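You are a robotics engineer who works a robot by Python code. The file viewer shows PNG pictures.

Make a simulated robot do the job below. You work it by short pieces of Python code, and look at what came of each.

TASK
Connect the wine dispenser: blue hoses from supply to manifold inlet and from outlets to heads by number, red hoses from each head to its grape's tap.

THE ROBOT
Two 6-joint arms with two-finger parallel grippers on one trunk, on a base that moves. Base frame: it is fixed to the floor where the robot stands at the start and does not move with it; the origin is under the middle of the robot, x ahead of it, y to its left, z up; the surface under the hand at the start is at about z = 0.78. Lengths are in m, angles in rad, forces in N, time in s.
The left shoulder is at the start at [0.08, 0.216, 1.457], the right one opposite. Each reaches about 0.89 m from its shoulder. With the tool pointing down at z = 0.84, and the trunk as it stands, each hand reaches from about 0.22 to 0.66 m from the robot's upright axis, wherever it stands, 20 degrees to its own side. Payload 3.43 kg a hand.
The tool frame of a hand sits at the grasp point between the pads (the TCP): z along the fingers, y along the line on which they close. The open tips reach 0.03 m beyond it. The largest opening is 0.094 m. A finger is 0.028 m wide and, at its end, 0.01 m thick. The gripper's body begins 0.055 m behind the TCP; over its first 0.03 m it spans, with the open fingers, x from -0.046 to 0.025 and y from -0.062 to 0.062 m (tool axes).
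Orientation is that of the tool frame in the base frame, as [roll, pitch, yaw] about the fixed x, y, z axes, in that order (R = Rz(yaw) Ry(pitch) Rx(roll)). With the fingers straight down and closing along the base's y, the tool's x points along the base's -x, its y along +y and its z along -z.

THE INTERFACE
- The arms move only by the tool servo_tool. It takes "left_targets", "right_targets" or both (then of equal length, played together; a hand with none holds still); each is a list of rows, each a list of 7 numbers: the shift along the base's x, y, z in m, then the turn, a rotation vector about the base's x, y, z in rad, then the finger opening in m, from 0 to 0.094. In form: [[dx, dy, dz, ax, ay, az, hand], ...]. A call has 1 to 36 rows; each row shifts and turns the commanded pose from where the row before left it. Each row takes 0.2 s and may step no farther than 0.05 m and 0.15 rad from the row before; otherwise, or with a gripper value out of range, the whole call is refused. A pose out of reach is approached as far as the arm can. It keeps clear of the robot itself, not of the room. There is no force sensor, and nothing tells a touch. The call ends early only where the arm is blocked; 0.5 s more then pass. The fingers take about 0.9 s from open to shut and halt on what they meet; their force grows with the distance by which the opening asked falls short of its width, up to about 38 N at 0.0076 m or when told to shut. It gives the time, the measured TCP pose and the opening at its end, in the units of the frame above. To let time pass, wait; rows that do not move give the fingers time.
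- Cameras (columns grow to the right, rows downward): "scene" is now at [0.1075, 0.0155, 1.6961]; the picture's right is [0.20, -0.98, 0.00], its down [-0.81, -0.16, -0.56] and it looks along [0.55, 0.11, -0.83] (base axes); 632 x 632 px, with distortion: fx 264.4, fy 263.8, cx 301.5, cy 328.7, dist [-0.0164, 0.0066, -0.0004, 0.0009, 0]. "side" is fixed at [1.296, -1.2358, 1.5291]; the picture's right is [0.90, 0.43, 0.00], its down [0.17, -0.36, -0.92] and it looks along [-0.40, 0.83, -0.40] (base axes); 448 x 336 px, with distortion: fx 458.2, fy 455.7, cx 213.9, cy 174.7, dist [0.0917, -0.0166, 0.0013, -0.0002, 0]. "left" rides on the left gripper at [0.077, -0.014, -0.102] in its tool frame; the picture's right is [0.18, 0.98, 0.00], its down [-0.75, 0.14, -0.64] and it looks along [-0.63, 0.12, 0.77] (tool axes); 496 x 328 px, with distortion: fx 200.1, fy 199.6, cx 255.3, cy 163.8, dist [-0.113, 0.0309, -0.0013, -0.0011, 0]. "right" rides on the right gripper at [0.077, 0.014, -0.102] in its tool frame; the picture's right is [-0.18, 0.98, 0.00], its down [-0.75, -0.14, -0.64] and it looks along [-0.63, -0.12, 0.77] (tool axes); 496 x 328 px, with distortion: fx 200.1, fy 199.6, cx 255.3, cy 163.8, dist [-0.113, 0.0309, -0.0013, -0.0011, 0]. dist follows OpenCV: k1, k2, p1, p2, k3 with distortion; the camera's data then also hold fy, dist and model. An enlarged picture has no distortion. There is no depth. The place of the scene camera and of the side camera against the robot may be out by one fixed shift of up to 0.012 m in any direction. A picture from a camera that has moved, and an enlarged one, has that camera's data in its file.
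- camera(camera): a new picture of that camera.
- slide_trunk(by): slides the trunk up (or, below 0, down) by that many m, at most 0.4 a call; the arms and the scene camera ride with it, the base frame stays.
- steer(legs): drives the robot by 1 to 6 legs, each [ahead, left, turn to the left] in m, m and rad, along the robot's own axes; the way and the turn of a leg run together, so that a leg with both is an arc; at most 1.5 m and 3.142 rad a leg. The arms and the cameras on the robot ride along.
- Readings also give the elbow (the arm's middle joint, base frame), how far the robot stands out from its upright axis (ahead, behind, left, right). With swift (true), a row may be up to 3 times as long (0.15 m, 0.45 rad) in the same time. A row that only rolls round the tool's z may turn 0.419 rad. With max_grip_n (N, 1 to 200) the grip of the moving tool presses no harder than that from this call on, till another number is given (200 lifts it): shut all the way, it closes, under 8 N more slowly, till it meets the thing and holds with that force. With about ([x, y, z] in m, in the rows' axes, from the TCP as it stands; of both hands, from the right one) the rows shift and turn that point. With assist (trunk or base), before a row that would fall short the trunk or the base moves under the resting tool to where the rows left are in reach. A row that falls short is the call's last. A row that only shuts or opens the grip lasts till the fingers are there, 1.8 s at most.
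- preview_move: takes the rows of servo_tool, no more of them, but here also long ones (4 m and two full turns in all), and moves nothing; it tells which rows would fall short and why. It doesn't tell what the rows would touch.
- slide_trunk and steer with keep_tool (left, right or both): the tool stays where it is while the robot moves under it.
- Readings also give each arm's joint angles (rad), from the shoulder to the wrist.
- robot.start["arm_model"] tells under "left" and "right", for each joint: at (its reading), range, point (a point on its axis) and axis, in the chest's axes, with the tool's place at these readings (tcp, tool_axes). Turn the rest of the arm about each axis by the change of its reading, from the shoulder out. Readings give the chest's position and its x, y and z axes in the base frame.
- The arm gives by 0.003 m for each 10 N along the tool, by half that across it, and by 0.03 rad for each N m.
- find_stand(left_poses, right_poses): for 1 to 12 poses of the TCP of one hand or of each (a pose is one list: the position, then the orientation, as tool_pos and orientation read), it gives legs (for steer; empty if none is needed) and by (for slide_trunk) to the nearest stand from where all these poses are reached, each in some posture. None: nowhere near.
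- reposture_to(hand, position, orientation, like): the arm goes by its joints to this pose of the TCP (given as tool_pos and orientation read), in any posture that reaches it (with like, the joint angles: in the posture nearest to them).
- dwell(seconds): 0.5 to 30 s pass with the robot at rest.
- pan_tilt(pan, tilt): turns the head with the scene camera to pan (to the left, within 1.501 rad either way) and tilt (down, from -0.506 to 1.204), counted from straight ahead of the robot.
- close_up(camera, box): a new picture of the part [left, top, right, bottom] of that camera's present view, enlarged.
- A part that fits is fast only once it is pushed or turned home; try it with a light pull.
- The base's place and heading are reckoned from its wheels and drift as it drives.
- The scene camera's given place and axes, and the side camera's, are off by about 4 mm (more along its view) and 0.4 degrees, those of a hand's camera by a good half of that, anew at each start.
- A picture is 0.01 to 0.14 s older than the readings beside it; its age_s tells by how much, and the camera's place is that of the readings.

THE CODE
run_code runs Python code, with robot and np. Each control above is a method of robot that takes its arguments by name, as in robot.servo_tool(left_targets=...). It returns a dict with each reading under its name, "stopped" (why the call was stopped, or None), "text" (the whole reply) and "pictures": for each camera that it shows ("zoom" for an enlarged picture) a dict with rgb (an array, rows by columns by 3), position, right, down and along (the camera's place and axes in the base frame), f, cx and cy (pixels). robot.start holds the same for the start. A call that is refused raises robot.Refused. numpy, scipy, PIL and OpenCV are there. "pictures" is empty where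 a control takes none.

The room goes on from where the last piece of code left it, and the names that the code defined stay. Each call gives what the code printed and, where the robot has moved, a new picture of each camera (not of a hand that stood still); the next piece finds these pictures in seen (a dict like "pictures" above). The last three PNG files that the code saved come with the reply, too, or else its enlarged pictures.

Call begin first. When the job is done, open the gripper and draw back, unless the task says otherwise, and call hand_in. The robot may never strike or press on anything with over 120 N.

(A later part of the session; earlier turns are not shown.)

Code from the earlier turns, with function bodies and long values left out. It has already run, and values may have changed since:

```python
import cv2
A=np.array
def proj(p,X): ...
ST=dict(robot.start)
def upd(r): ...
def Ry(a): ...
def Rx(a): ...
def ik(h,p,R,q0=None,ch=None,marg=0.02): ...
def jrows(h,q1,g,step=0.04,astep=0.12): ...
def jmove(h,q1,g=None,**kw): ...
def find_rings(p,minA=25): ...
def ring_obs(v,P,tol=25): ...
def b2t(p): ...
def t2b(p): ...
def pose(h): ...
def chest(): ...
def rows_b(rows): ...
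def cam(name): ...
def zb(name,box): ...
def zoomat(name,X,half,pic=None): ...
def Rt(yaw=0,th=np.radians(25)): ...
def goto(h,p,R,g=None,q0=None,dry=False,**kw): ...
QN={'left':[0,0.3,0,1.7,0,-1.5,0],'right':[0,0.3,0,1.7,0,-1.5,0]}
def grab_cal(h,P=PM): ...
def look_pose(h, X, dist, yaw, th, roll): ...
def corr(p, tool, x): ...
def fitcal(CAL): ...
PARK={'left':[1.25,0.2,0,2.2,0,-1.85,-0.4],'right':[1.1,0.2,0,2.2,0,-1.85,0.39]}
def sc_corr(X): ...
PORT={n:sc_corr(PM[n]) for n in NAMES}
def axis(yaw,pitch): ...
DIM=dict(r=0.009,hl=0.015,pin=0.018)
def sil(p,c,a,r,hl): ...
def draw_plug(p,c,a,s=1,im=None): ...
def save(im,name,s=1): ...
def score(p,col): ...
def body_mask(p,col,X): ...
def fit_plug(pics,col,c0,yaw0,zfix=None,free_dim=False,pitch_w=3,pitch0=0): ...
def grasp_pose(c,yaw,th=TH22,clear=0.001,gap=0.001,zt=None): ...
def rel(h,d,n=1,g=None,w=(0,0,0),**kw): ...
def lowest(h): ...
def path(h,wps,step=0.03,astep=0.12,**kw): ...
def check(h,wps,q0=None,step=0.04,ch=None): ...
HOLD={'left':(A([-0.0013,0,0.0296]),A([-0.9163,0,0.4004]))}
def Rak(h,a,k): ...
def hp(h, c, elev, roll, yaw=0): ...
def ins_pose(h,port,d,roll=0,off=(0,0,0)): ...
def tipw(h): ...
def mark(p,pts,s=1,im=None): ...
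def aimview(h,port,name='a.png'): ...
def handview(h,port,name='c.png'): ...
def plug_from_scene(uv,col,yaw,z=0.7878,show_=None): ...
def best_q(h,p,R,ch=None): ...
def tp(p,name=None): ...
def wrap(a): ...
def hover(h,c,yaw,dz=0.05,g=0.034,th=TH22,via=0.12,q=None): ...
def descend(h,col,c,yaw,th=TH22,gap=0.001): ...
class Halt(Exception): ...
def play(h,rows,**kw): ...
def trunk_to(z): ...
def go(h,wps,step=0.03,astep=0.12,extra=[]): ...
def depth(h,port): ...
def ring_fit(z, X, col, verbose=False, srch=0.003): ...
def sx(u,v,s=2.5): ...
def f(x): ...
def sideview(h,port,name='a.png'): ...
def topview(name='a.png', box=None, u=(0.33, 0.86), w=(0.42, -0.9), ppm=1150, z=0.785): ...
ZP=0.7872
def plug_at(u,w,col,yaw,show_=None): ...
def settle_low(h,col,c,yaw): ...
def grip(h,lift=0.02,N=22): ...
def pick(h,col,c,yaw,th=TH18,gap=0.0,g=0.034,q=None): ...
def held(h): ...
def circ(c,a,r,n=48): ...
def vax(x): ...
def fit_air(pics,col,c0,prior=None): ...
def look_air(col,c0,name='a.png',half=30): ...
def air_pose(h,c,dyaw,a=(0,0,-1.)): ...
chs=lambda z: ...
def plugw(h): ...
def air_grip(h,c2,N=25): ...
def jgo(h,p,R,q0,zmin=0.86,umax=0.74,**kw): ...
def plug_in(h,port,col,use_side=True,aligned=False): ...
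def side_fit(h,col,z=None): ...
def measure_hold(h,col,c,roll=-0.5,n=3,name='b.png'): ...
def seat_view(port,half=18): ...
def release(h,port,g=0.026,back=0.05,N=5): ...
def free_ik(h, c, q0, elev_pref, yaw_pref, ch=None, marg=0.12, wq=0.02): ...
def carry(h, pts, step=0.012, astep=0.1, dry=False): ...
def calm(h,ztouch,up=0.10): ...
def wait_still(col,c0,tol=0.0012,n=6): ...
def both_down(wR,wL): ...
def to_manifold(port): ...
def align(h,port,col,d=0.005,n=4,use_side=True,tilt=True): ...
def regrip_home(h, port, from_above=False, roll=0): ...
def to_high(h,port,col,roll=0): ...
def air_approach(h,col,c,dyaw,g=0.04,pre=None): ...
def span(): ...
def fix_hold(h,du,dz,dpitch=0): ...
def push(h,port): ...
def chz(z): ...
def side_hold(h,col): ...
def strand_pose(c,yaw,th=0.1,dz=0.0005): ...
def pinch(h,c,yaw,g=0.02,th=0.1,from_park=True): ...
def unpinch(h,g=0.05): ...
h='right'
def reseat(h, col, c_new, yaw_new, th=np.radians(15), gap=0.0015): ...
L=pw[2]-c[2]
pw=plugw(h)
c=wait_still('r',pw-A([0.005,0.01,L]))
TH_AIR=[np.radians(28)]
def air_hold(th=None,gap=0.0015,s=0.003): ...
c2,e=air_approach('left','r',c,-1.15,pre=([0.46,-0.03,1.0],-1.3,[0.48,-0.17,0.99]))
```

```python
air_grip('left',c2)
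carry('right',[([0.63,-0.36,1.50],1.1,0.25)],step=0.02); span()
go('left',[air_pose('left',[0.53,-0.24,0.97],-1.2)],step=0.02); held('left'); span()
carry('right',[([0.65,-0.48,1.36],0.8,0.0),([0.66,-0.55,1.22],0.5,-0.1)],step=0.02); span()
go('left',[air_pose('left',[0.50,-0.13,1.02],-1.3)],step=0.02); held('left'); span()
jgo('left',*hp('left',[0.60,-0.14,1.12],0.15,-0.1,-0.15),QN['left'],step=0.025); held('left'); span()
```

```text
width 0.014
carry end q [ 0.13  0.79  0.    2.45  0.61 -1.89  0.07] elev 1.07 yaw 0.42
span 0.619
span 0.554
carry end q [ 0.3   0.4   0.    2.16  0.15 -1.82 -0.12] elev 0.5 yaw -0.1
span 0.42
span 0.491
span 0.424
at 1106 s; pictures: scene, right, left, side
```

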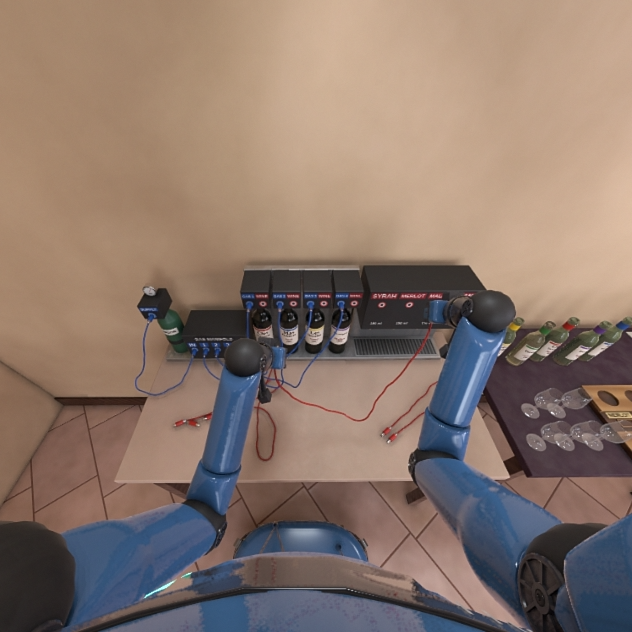

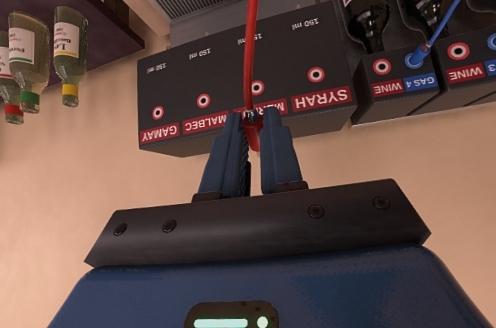

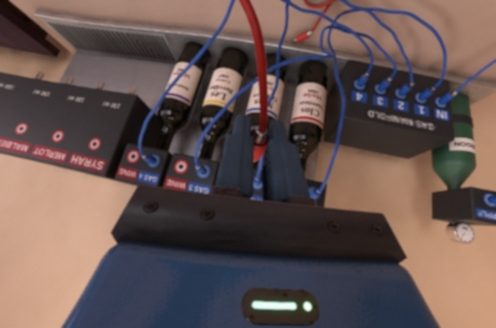

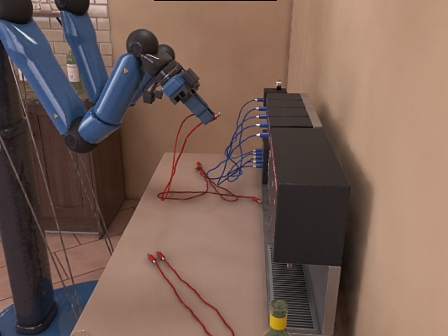

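```python
carry('right',[([0.67,-0.66,1.24],0.5,-0.1)],step=0.02); span()
go('left',[hp('left',[0.64,-0.22,1.20],0.15,-0.15,-0.1)],step=0.02)
trunk_to(1.38)
h='left'; port='W4'; rl=-0.2; w=PORT[port][1]; z=PORT[port][2]
go(h,[hp(h,[0.69,w+0.03,z+0.015],0.05,rl,-0.05),ins_pose(h,port,0.03,rl),ins_pose(h,port,0.006,rl)],step=0.02,extra=[ins_pose(h,port,-0.03,rl)]); held(h); span()
ok=align(h,port,'r',use_side=False); print(ok)
sideview(h,port,'b.png'); handview(h,port,'a.png');
```

```text
carry end q [ 0.54  0.55  0.    1.98  0.31 -1.81 -0.26] elev 0.5 yaw -0.1
span 0.539
span 0.3
align 0 move [-0.02  1.41  1.43] ring [0.71 2.04] 29 tilt [ 0.001 -0.002] hold [-0.0053  0.      0.022 ] 
align 1 move [-0.22  0.88 -0.27] ring [ 0.89 -0.24] 29 tilt [ 0.001 -0.001] hold [-0.0053  0.      0.022 ] 
align 2 move [ 0.85  0.96 -0.74] ring [ 2.73 -0.52] 24 tilt [ 0.001 -0.002] hold [-0.0053  0.      0.022 ] 
align 3 move [ 1.86 -0.51 -0.71] ring [ 2.76 -1.58] 18 tilt [ 0.001 -0.001] hold [-0.0053  0.      0.022 ] 
True
side px/mm 13.46
at 1116 s; pictures: scene, right, left, side, b.png, a.png
```

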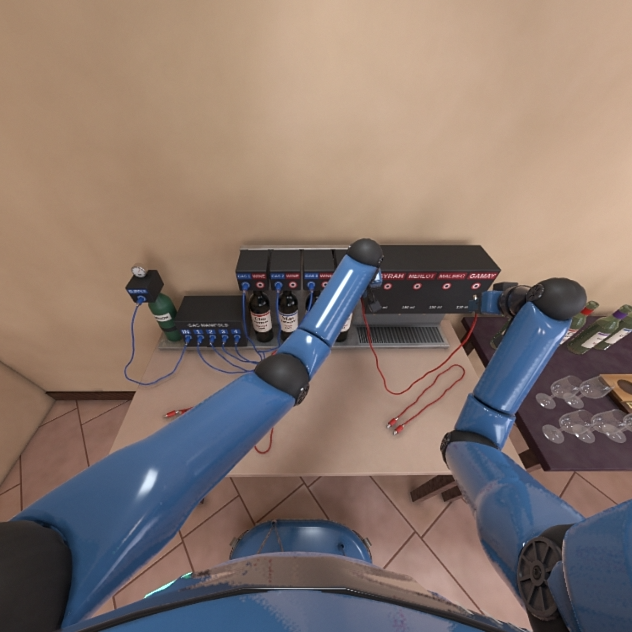

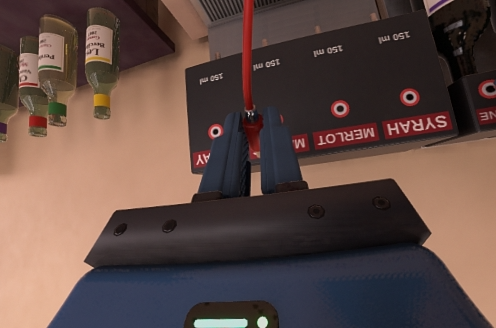

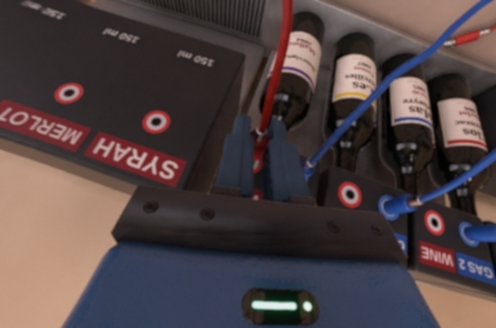

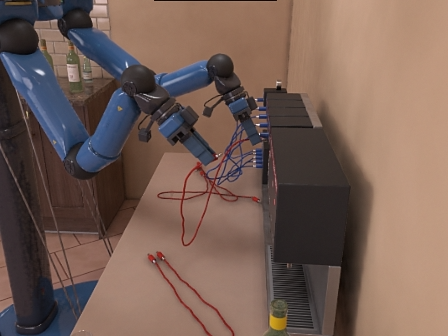

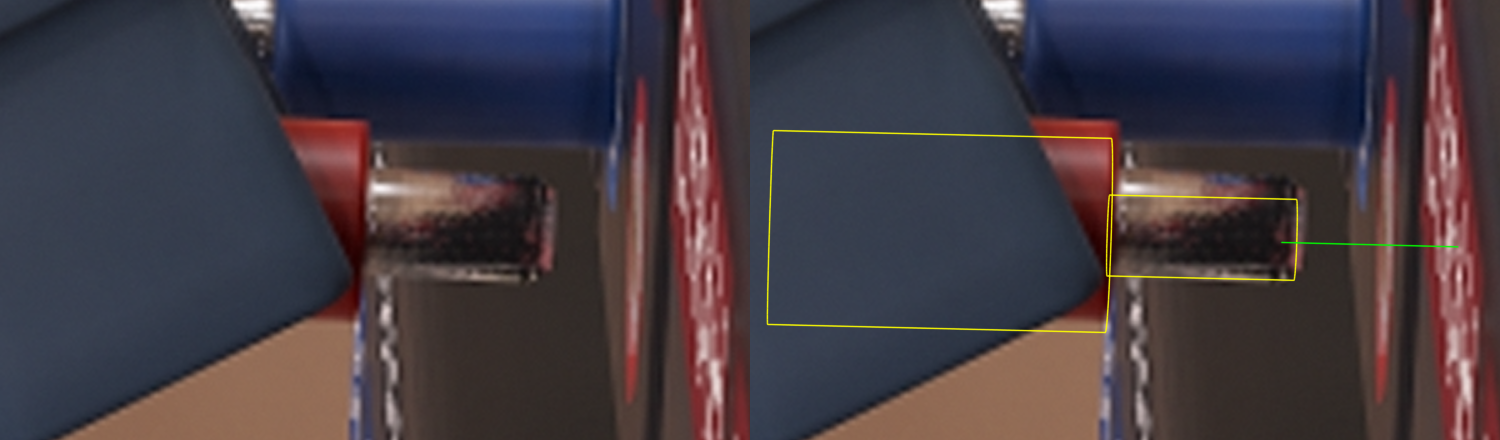

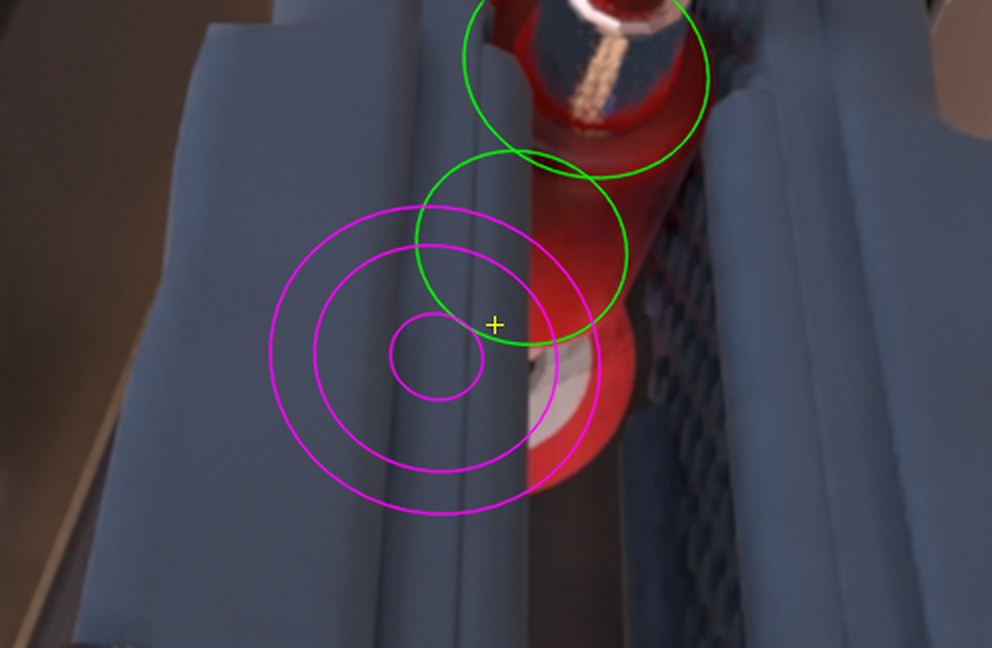

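```python
fix_hold(h,0.5,0.8)
rel(h,[0,-0.0002,-0.001],2)
r=push(h,port); print(r)
save(seat_view(port),'a.png',1.6)
```

```text
(array([-0.0061,  0.    ,  0.0215]), array([-0.8843,  0.    ,  0.4669]))
6.0: [3.9 2.1 0.8] | 15.0: [8.  1.6 1.3] | 18.0: [10.1  1.1  1.3] | 21.0: [13.9  1.8  0.8] | 24.5: [14.   1.7  0.9] | rest: [14.   1.8  0.9]
True
at 1122 s; pictures: scene, left, side, a.png
```

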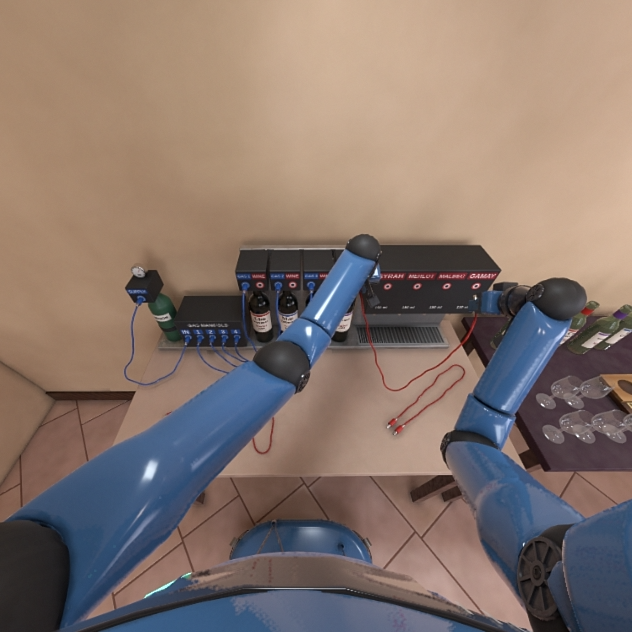

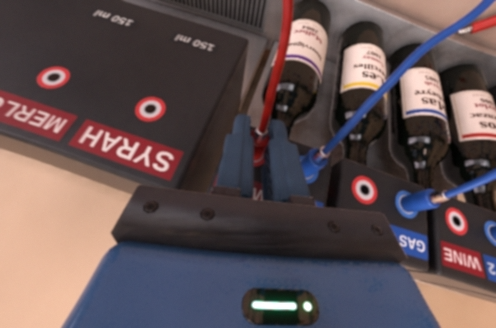

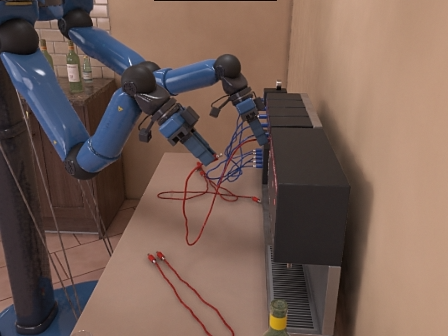

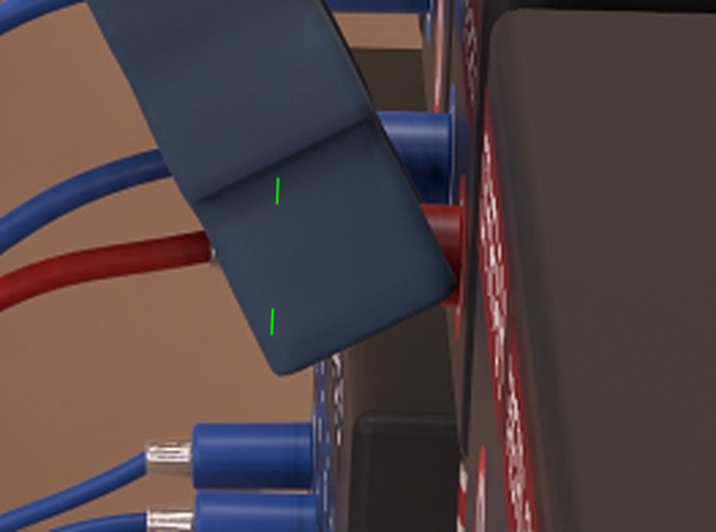

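```python
release(h,port,g=0.024)
def retreat(h):
    p,R=pose(h); sg=1 if h=='left' else -1
    for tl in(0.2,0.35,0.5):
        wp=[(p+[-0.07,0.03*sg,0.015],Ry(-tl)@R)]
        if check(h,wp)[0]: break
    go(h,wp,step=0.025)
    rows,P=jrows(h,PARK[h],0.026); print(P.min(0),P.max(0))
    if P[:,0].max()>0.75: raise Halt('retreat')
    jmove(h,PARK[h],0.026)
retreat('left'); held('right')
```

```text
light pull [13.1  2.4  0.5] 0.0148
[ 0.2899 -0.3423  1.0668] [0.7447 0.4455 1.1852]
at 1135 s; pictures: scene, left, side, a.png
```

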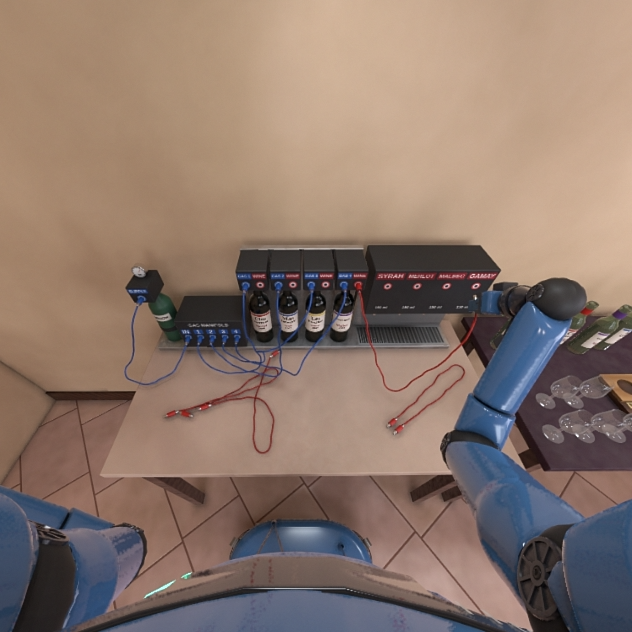

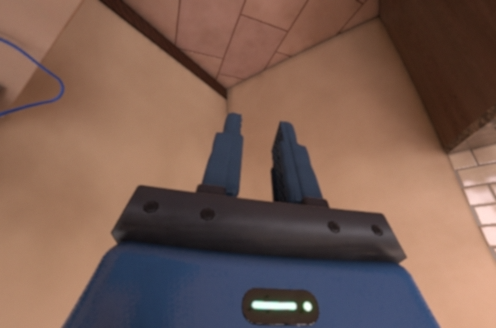

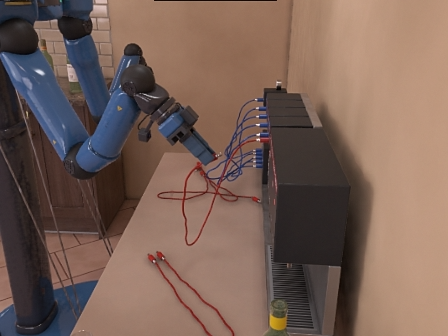

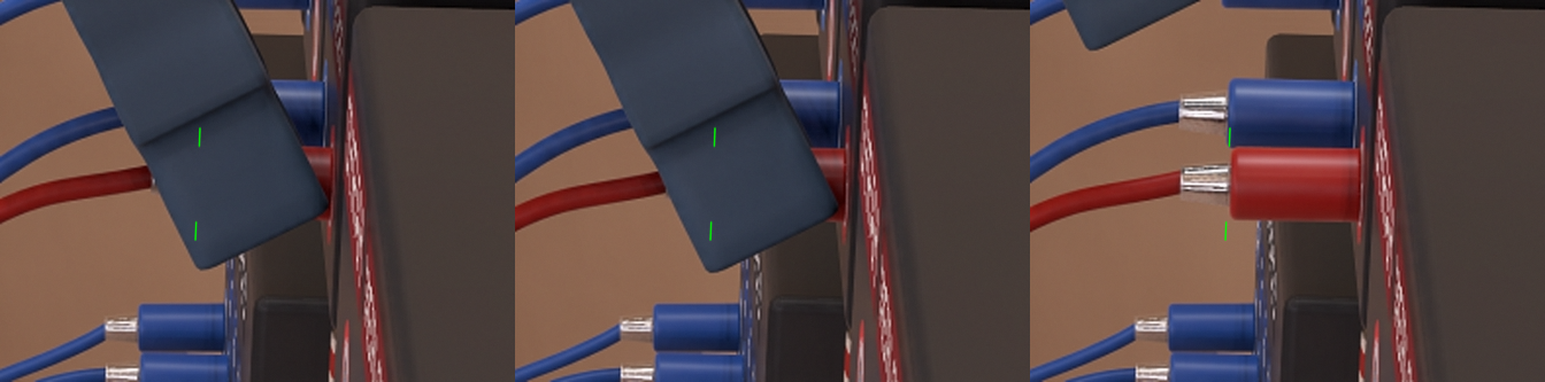

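```python
a=zb('scene',[235,240,375,380])['rgb']; b=zb('scene',[365,220,505,360])['rgb']; save(np.hstack([a,b]),'c.png',1.2)
h='right'; port='T3'; rl=-0.12; w=PORT[port][1]; z=PORT[port][2]
trunk_to(1.42)
go(h,[hp(h,[0.71,w,z+0.02],0.15,rl),ins_pose(h,port,0.03,rl),ins_pose(h,port,0.008,rl)],step=0.02,extra=[ins_pose(h,port,-0.03,rl)]); held(h)
print(depth(h,port))
sideview(h,port,'b.png'); handview(h,port,'a.png');
```

```text
[-9.9695  0.7579  2.7064]
side px/mm 16.73
at 1138 s; pictures: scene, right, left, side, c.png, b.png, a.png
```

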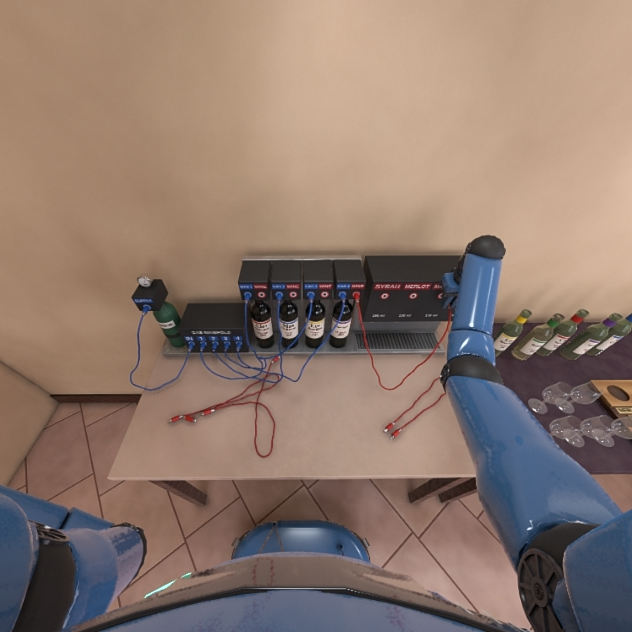

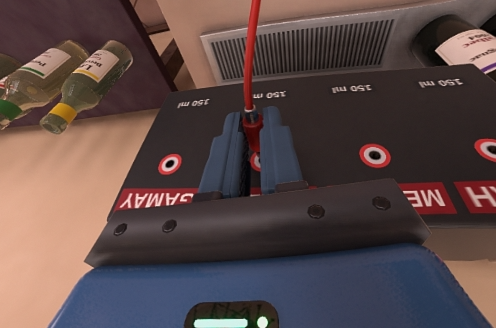

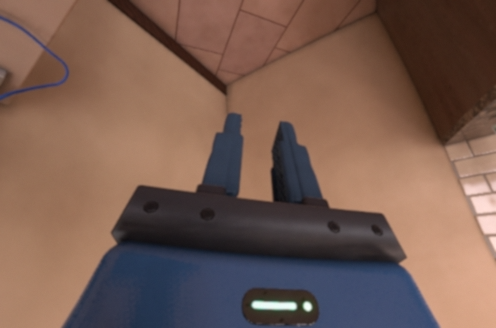

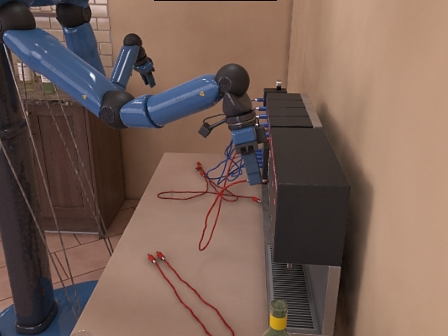

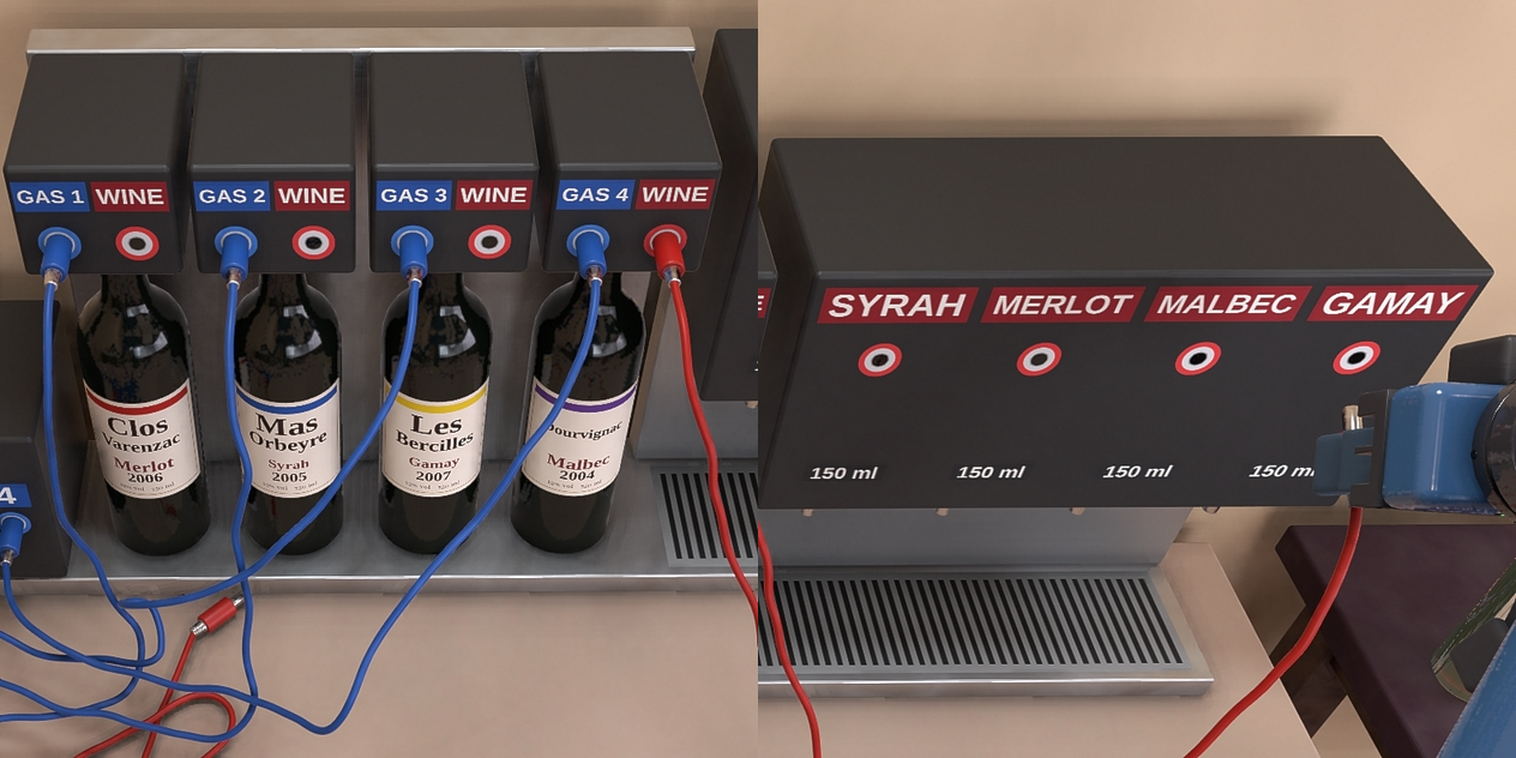

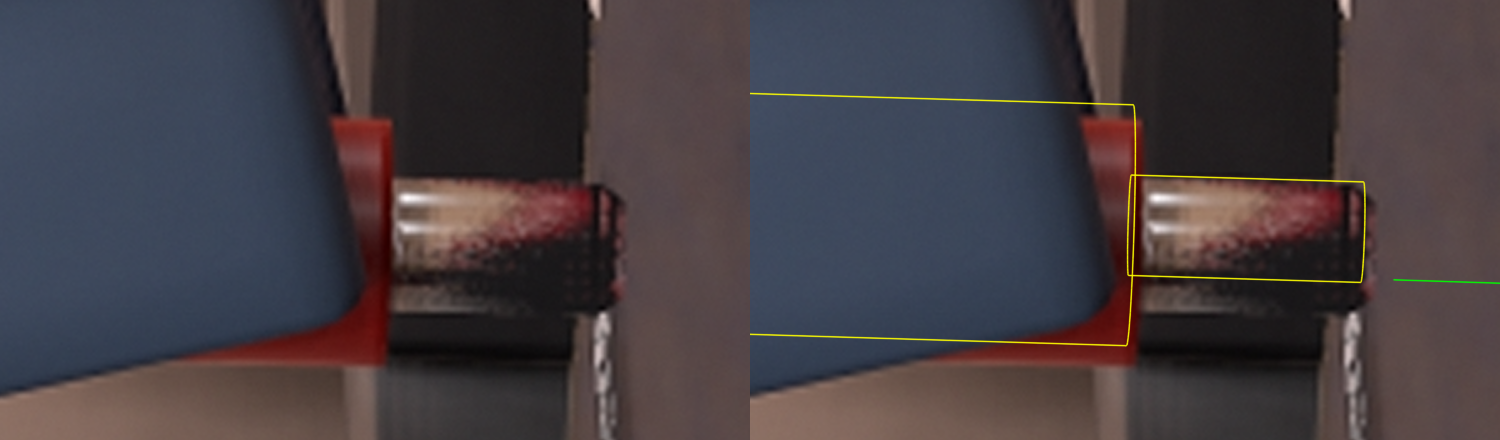

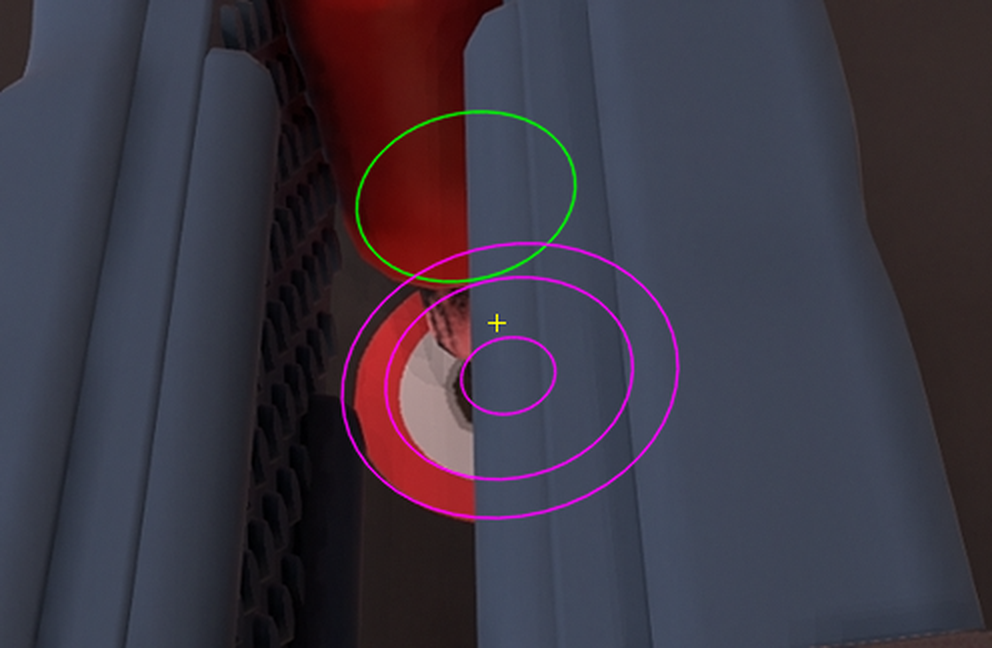

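```python
fix_hold(h,0.4,-1.0)
ok=align(h,port,'r',use_side=False); print(ok)
sideview(h,port,'b.png'); handview(h,port,'a.png');
```

```text
(array([-0.0045,  0.    ,  0.0292]), array([-0.9674,  0.    ,  0.2533]))
align 0 move [ 4.57  0.01 -0.92] ring [0.65 0.8 ] 38 tilt [ 0.001 -0.003] hold [-0.0045  0.      0.0292] 
align 1 move [-0.06  1.03  0.78] ring [ 1.29 -0.31] 39 tilt [ 0.001 -0.004] hold [-0.0045  0.      0.0292] 
align 2 move [-0.49  0.64  0.36] ring [2.56 0.68] 44 tilt [ 0.001 -0.004] hold [-0.0045  0.      0.0292] 
align 3 move [-0.49  0.23  0.03] ring [2.15 0.44] 45 tilt [ 0.001 -0.004] hold [-0.0045  0.      0.0292] 
True
side px/mm 16.7
at 1140 s; pictures: scene, right, side, b.png, a.png
```

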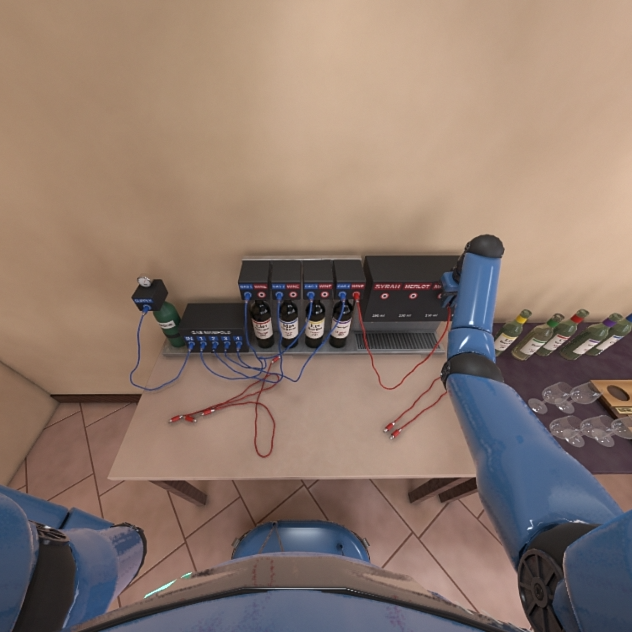

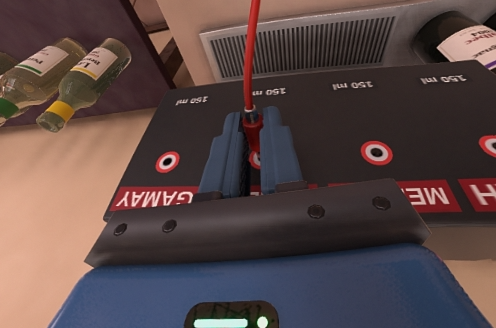

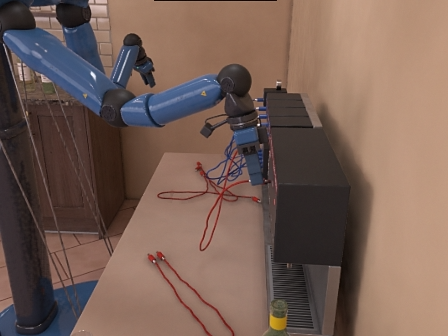

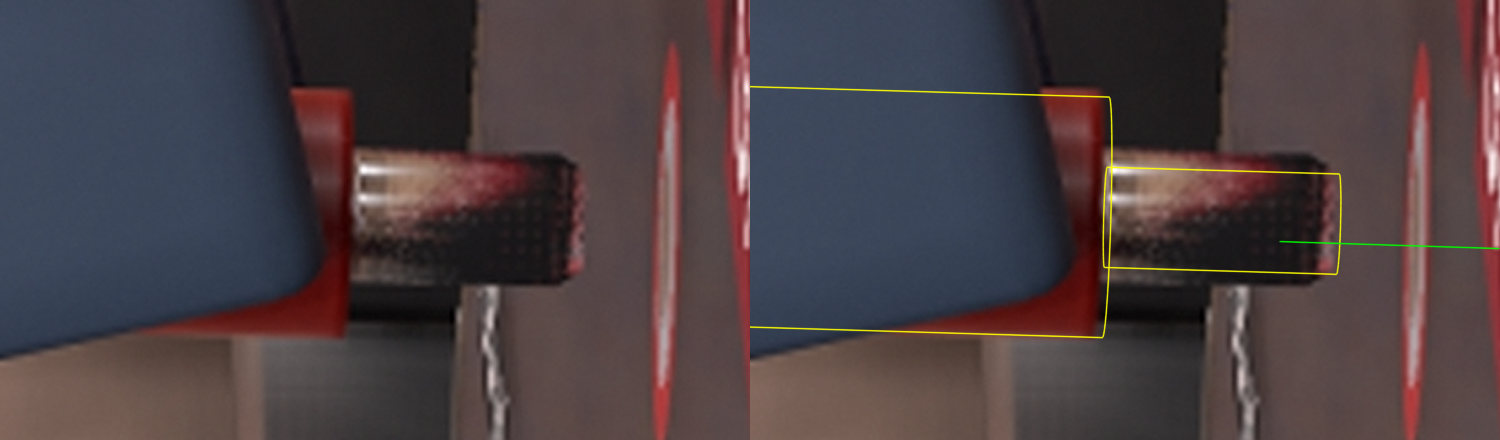

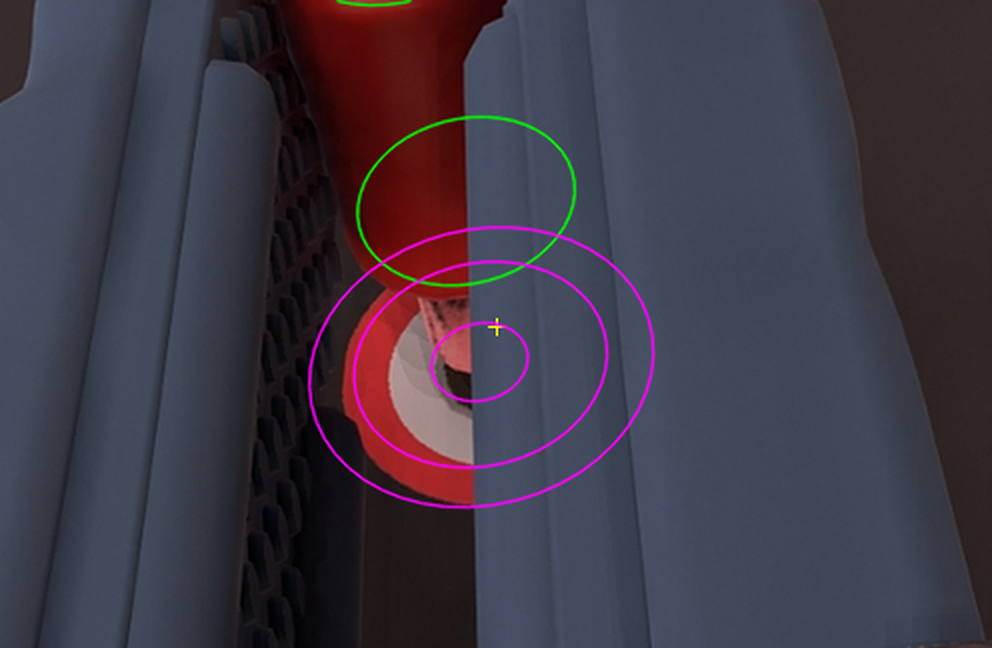

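```python
rel(h,[0,0.0001,-0.001],2)
r=push(h,port); print(r)
save(seat_view(port),'a.png',1.6)
```

```text
6.0: [ 3.8  2.1 -0.9] | 15.0: [10.6  2.5 -0.2] | 18.0: [14.3  2.2 -0.8] | 21.5: [14.1  2.4 -0.3] | rest: [14.1  2.3 -0.3]
True
at 1145 s; pictures: scene, right, side, a.png
```

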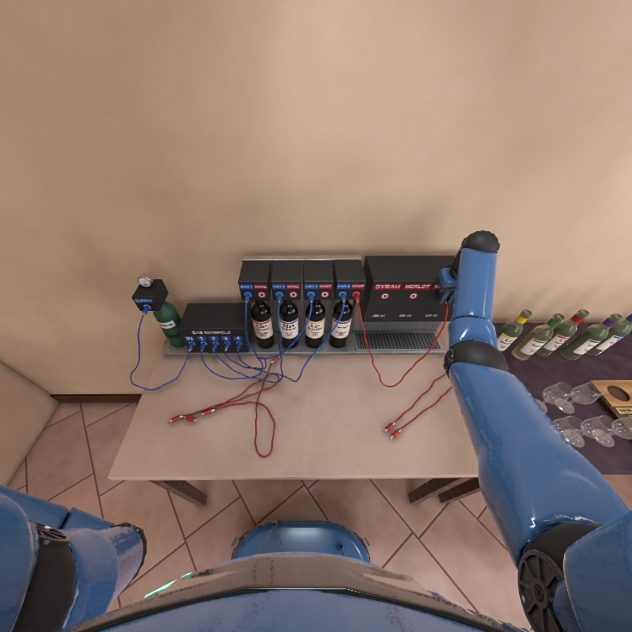

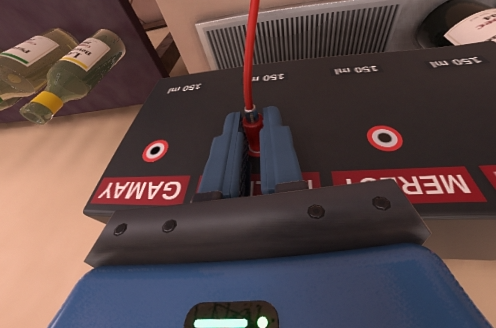

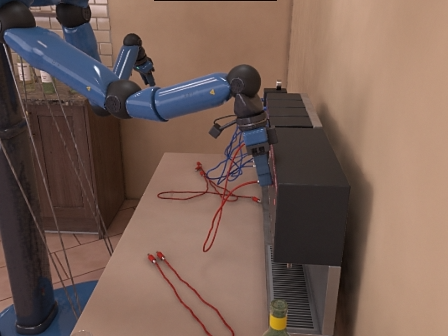

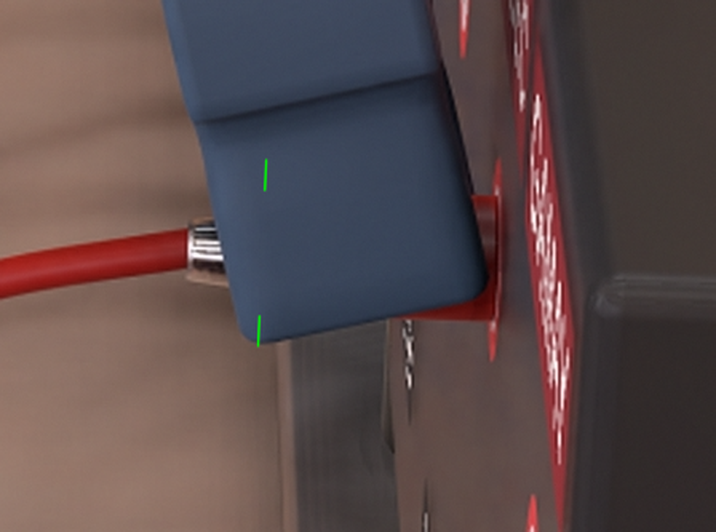

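```python
release(h,port)
retreat('right')
pl=topview('b.png')
```

```text
light pull [15.3  1.8 -0.9] 0.0146
[ 0.3412 -0.8285  1.1074] [ 0.6996 -0.6842  1.1959]
plan: u=0.86-y/1150, w=0.42-x/1150
at 1154 s; pictures: scene, right, side, a.png, b.png
```

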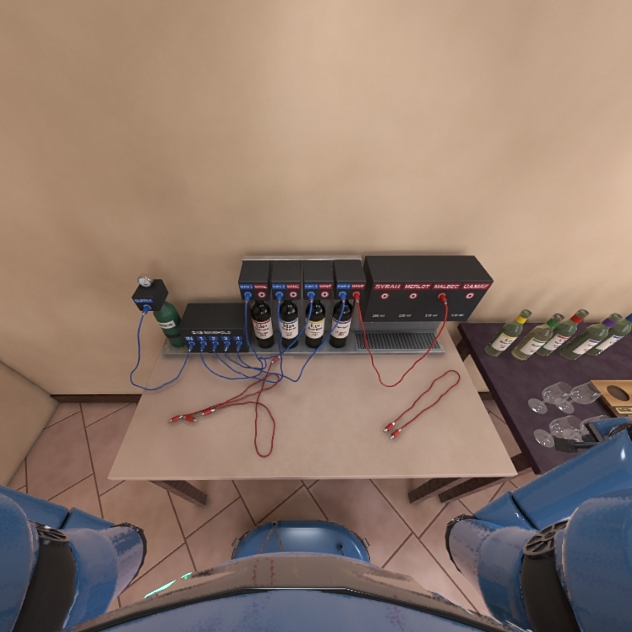

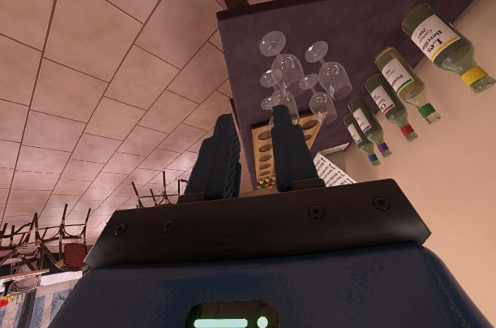

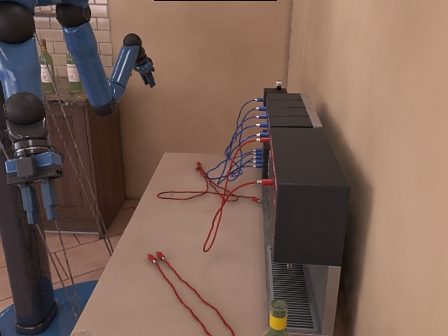

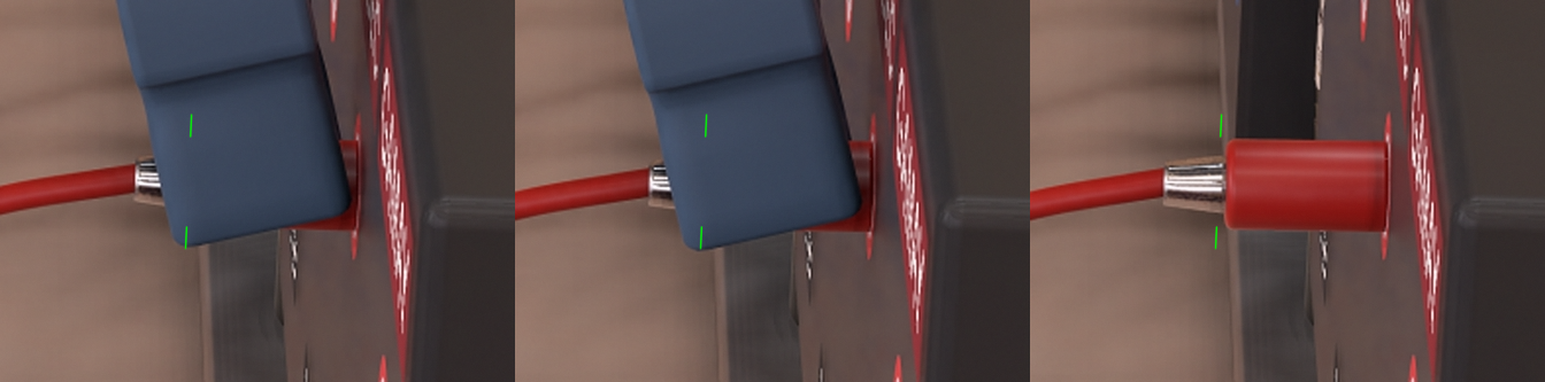

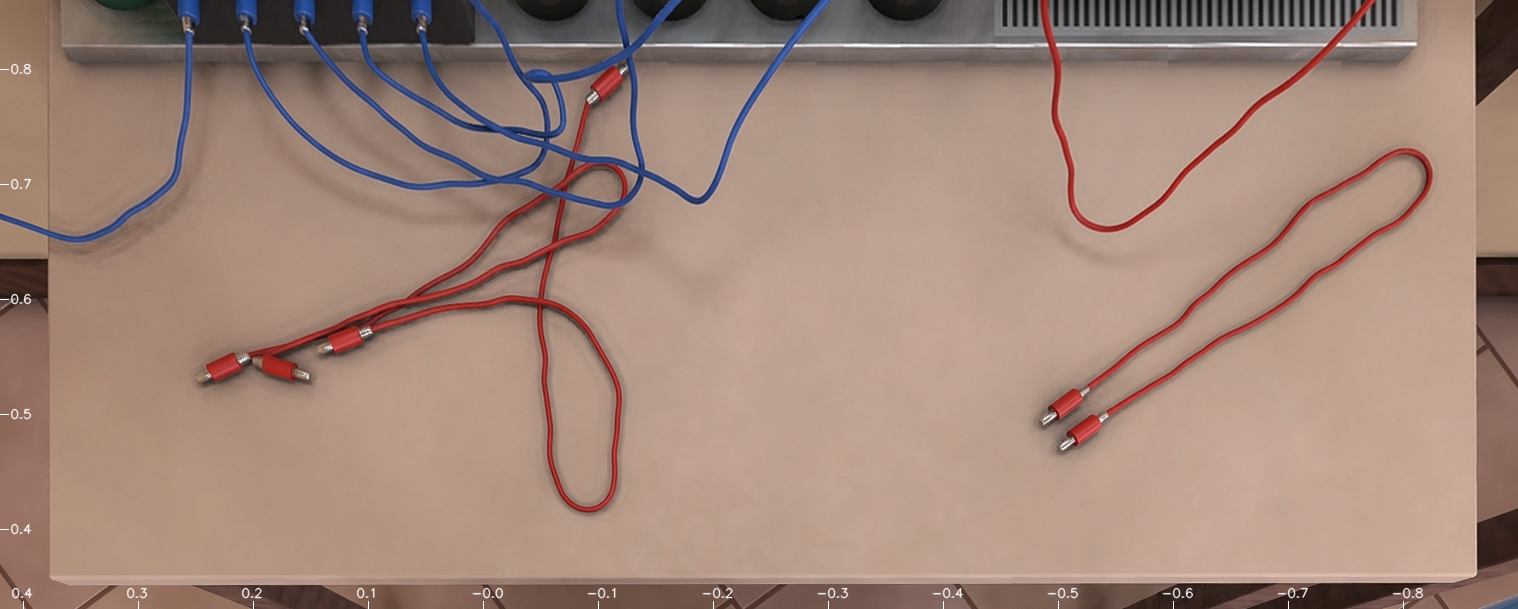

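```python
c1,y1=plug_at(*pl(1085,431)[:2],'r',2.2); c0,y0=plug_at(*pl(1067,405)[:2],'r',2.2)
n=axis(y1+np.pi/2,0); print('lateral',(c0-c1)@n,'along',(c0-c1)@axis(y1,0))
h='right'; th=np.radians(15)
trunk_to(1.38)
print([q.round(2) for q in best_q(h,*grasp_pose(c1,y1,th))])
assert hover(h,c1,y1,th=th,g=0.021,via=0.10)
z=zoomat(h,c1,70); x,e=fit_plug([z],'r',c1,y1,ZP,pitch_w=10); print(x,e)
im=draw_plug(z,x[:3],axis(x[3],x[4])); p,R=grasp_pose(x[:3],x[3],th,gap=0.0015); g=0.021
for sg in(-1,1):
    P=[p+R@A([sx,sg*sy,0.03]) for sx,sy in((-0.014,g/2),(0.014,g/2),(0.014,g/2+0.01),(-0.014,g/2+0.01))]
    cv2.polylines(im,[proj(z,A(P)).astype(np.int32)],True,(0,255,255),1,cv2.LINE_AA)
save(im,'a.png',2)
```

```text
scene fit [ 0.4849 -0.5212  0.7878  2.2079 -0.0079] 0.16
scene fit [ 0.5071 -0.5053  0.7878  2.2181 -0.0111] 0.17
lateral -0.02730632465544638 along -0.00042922188138880594
[array([ 0.37,  0.17,  0.  ,  1.46,  0.14, -1.85, -2.57])]
via inexact 0.002875344326716159
[ 0.4861 -0.5202  0.7872  2.2295  0.1095  0.0072  0.012 ] 0.2005742140306531
at 1163 s; pictures: scene, right, left, side, a.png
```

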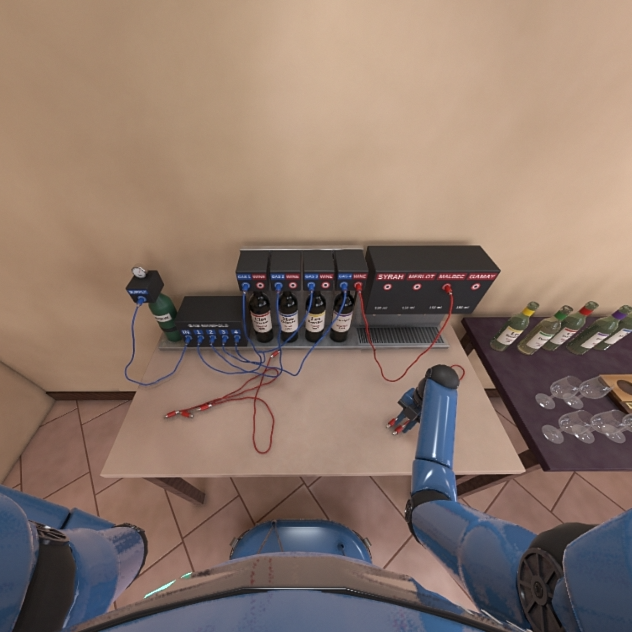

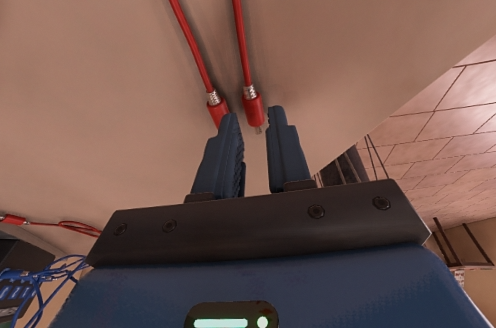

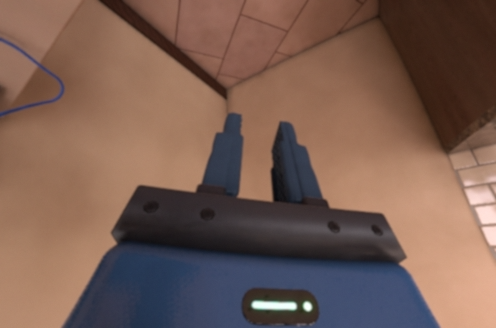

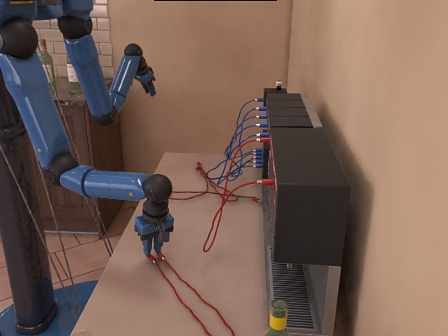

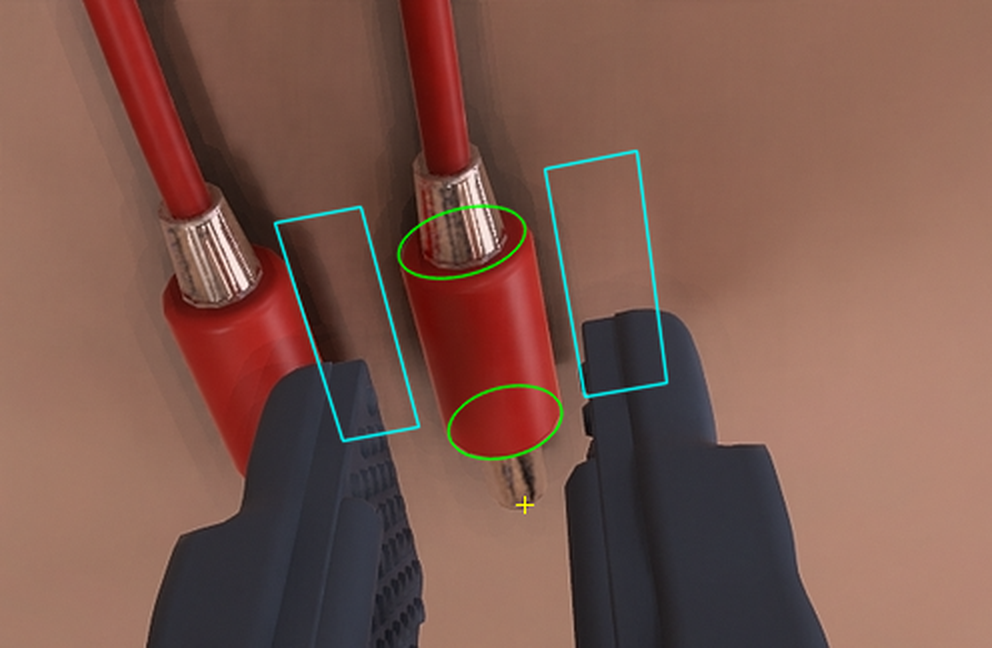

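```python
x=descend(h,'r',x[:3],x[3],th=th,gap=0.0015)
settle_low(h,'r',x[:3],x[3])
p,R=pose(h); z=zoomat(h,plugw(h),55); save(draw_plug(z,plugw(h),R@HOLD[h][1]),'b.png',1.5)
```

```text
hover fit [ 0.486  -0.5202  0.7872  2.2241  0.0998] 0.18
low fit [ 0.4863 -0.5202  0.7872  2.1918  0.0502] 0.32 in tool [-0.003   0.0004  0.0278] [-0.9647 -0.0361  0.2607] lowest 0.7806
in tool [-0.003   0.0004  0.0278] [-0.9648 -0.0356  0.2607] lowest 0.7806
at 1164 s; pictures: scene, right, side, a.png, b.png
```

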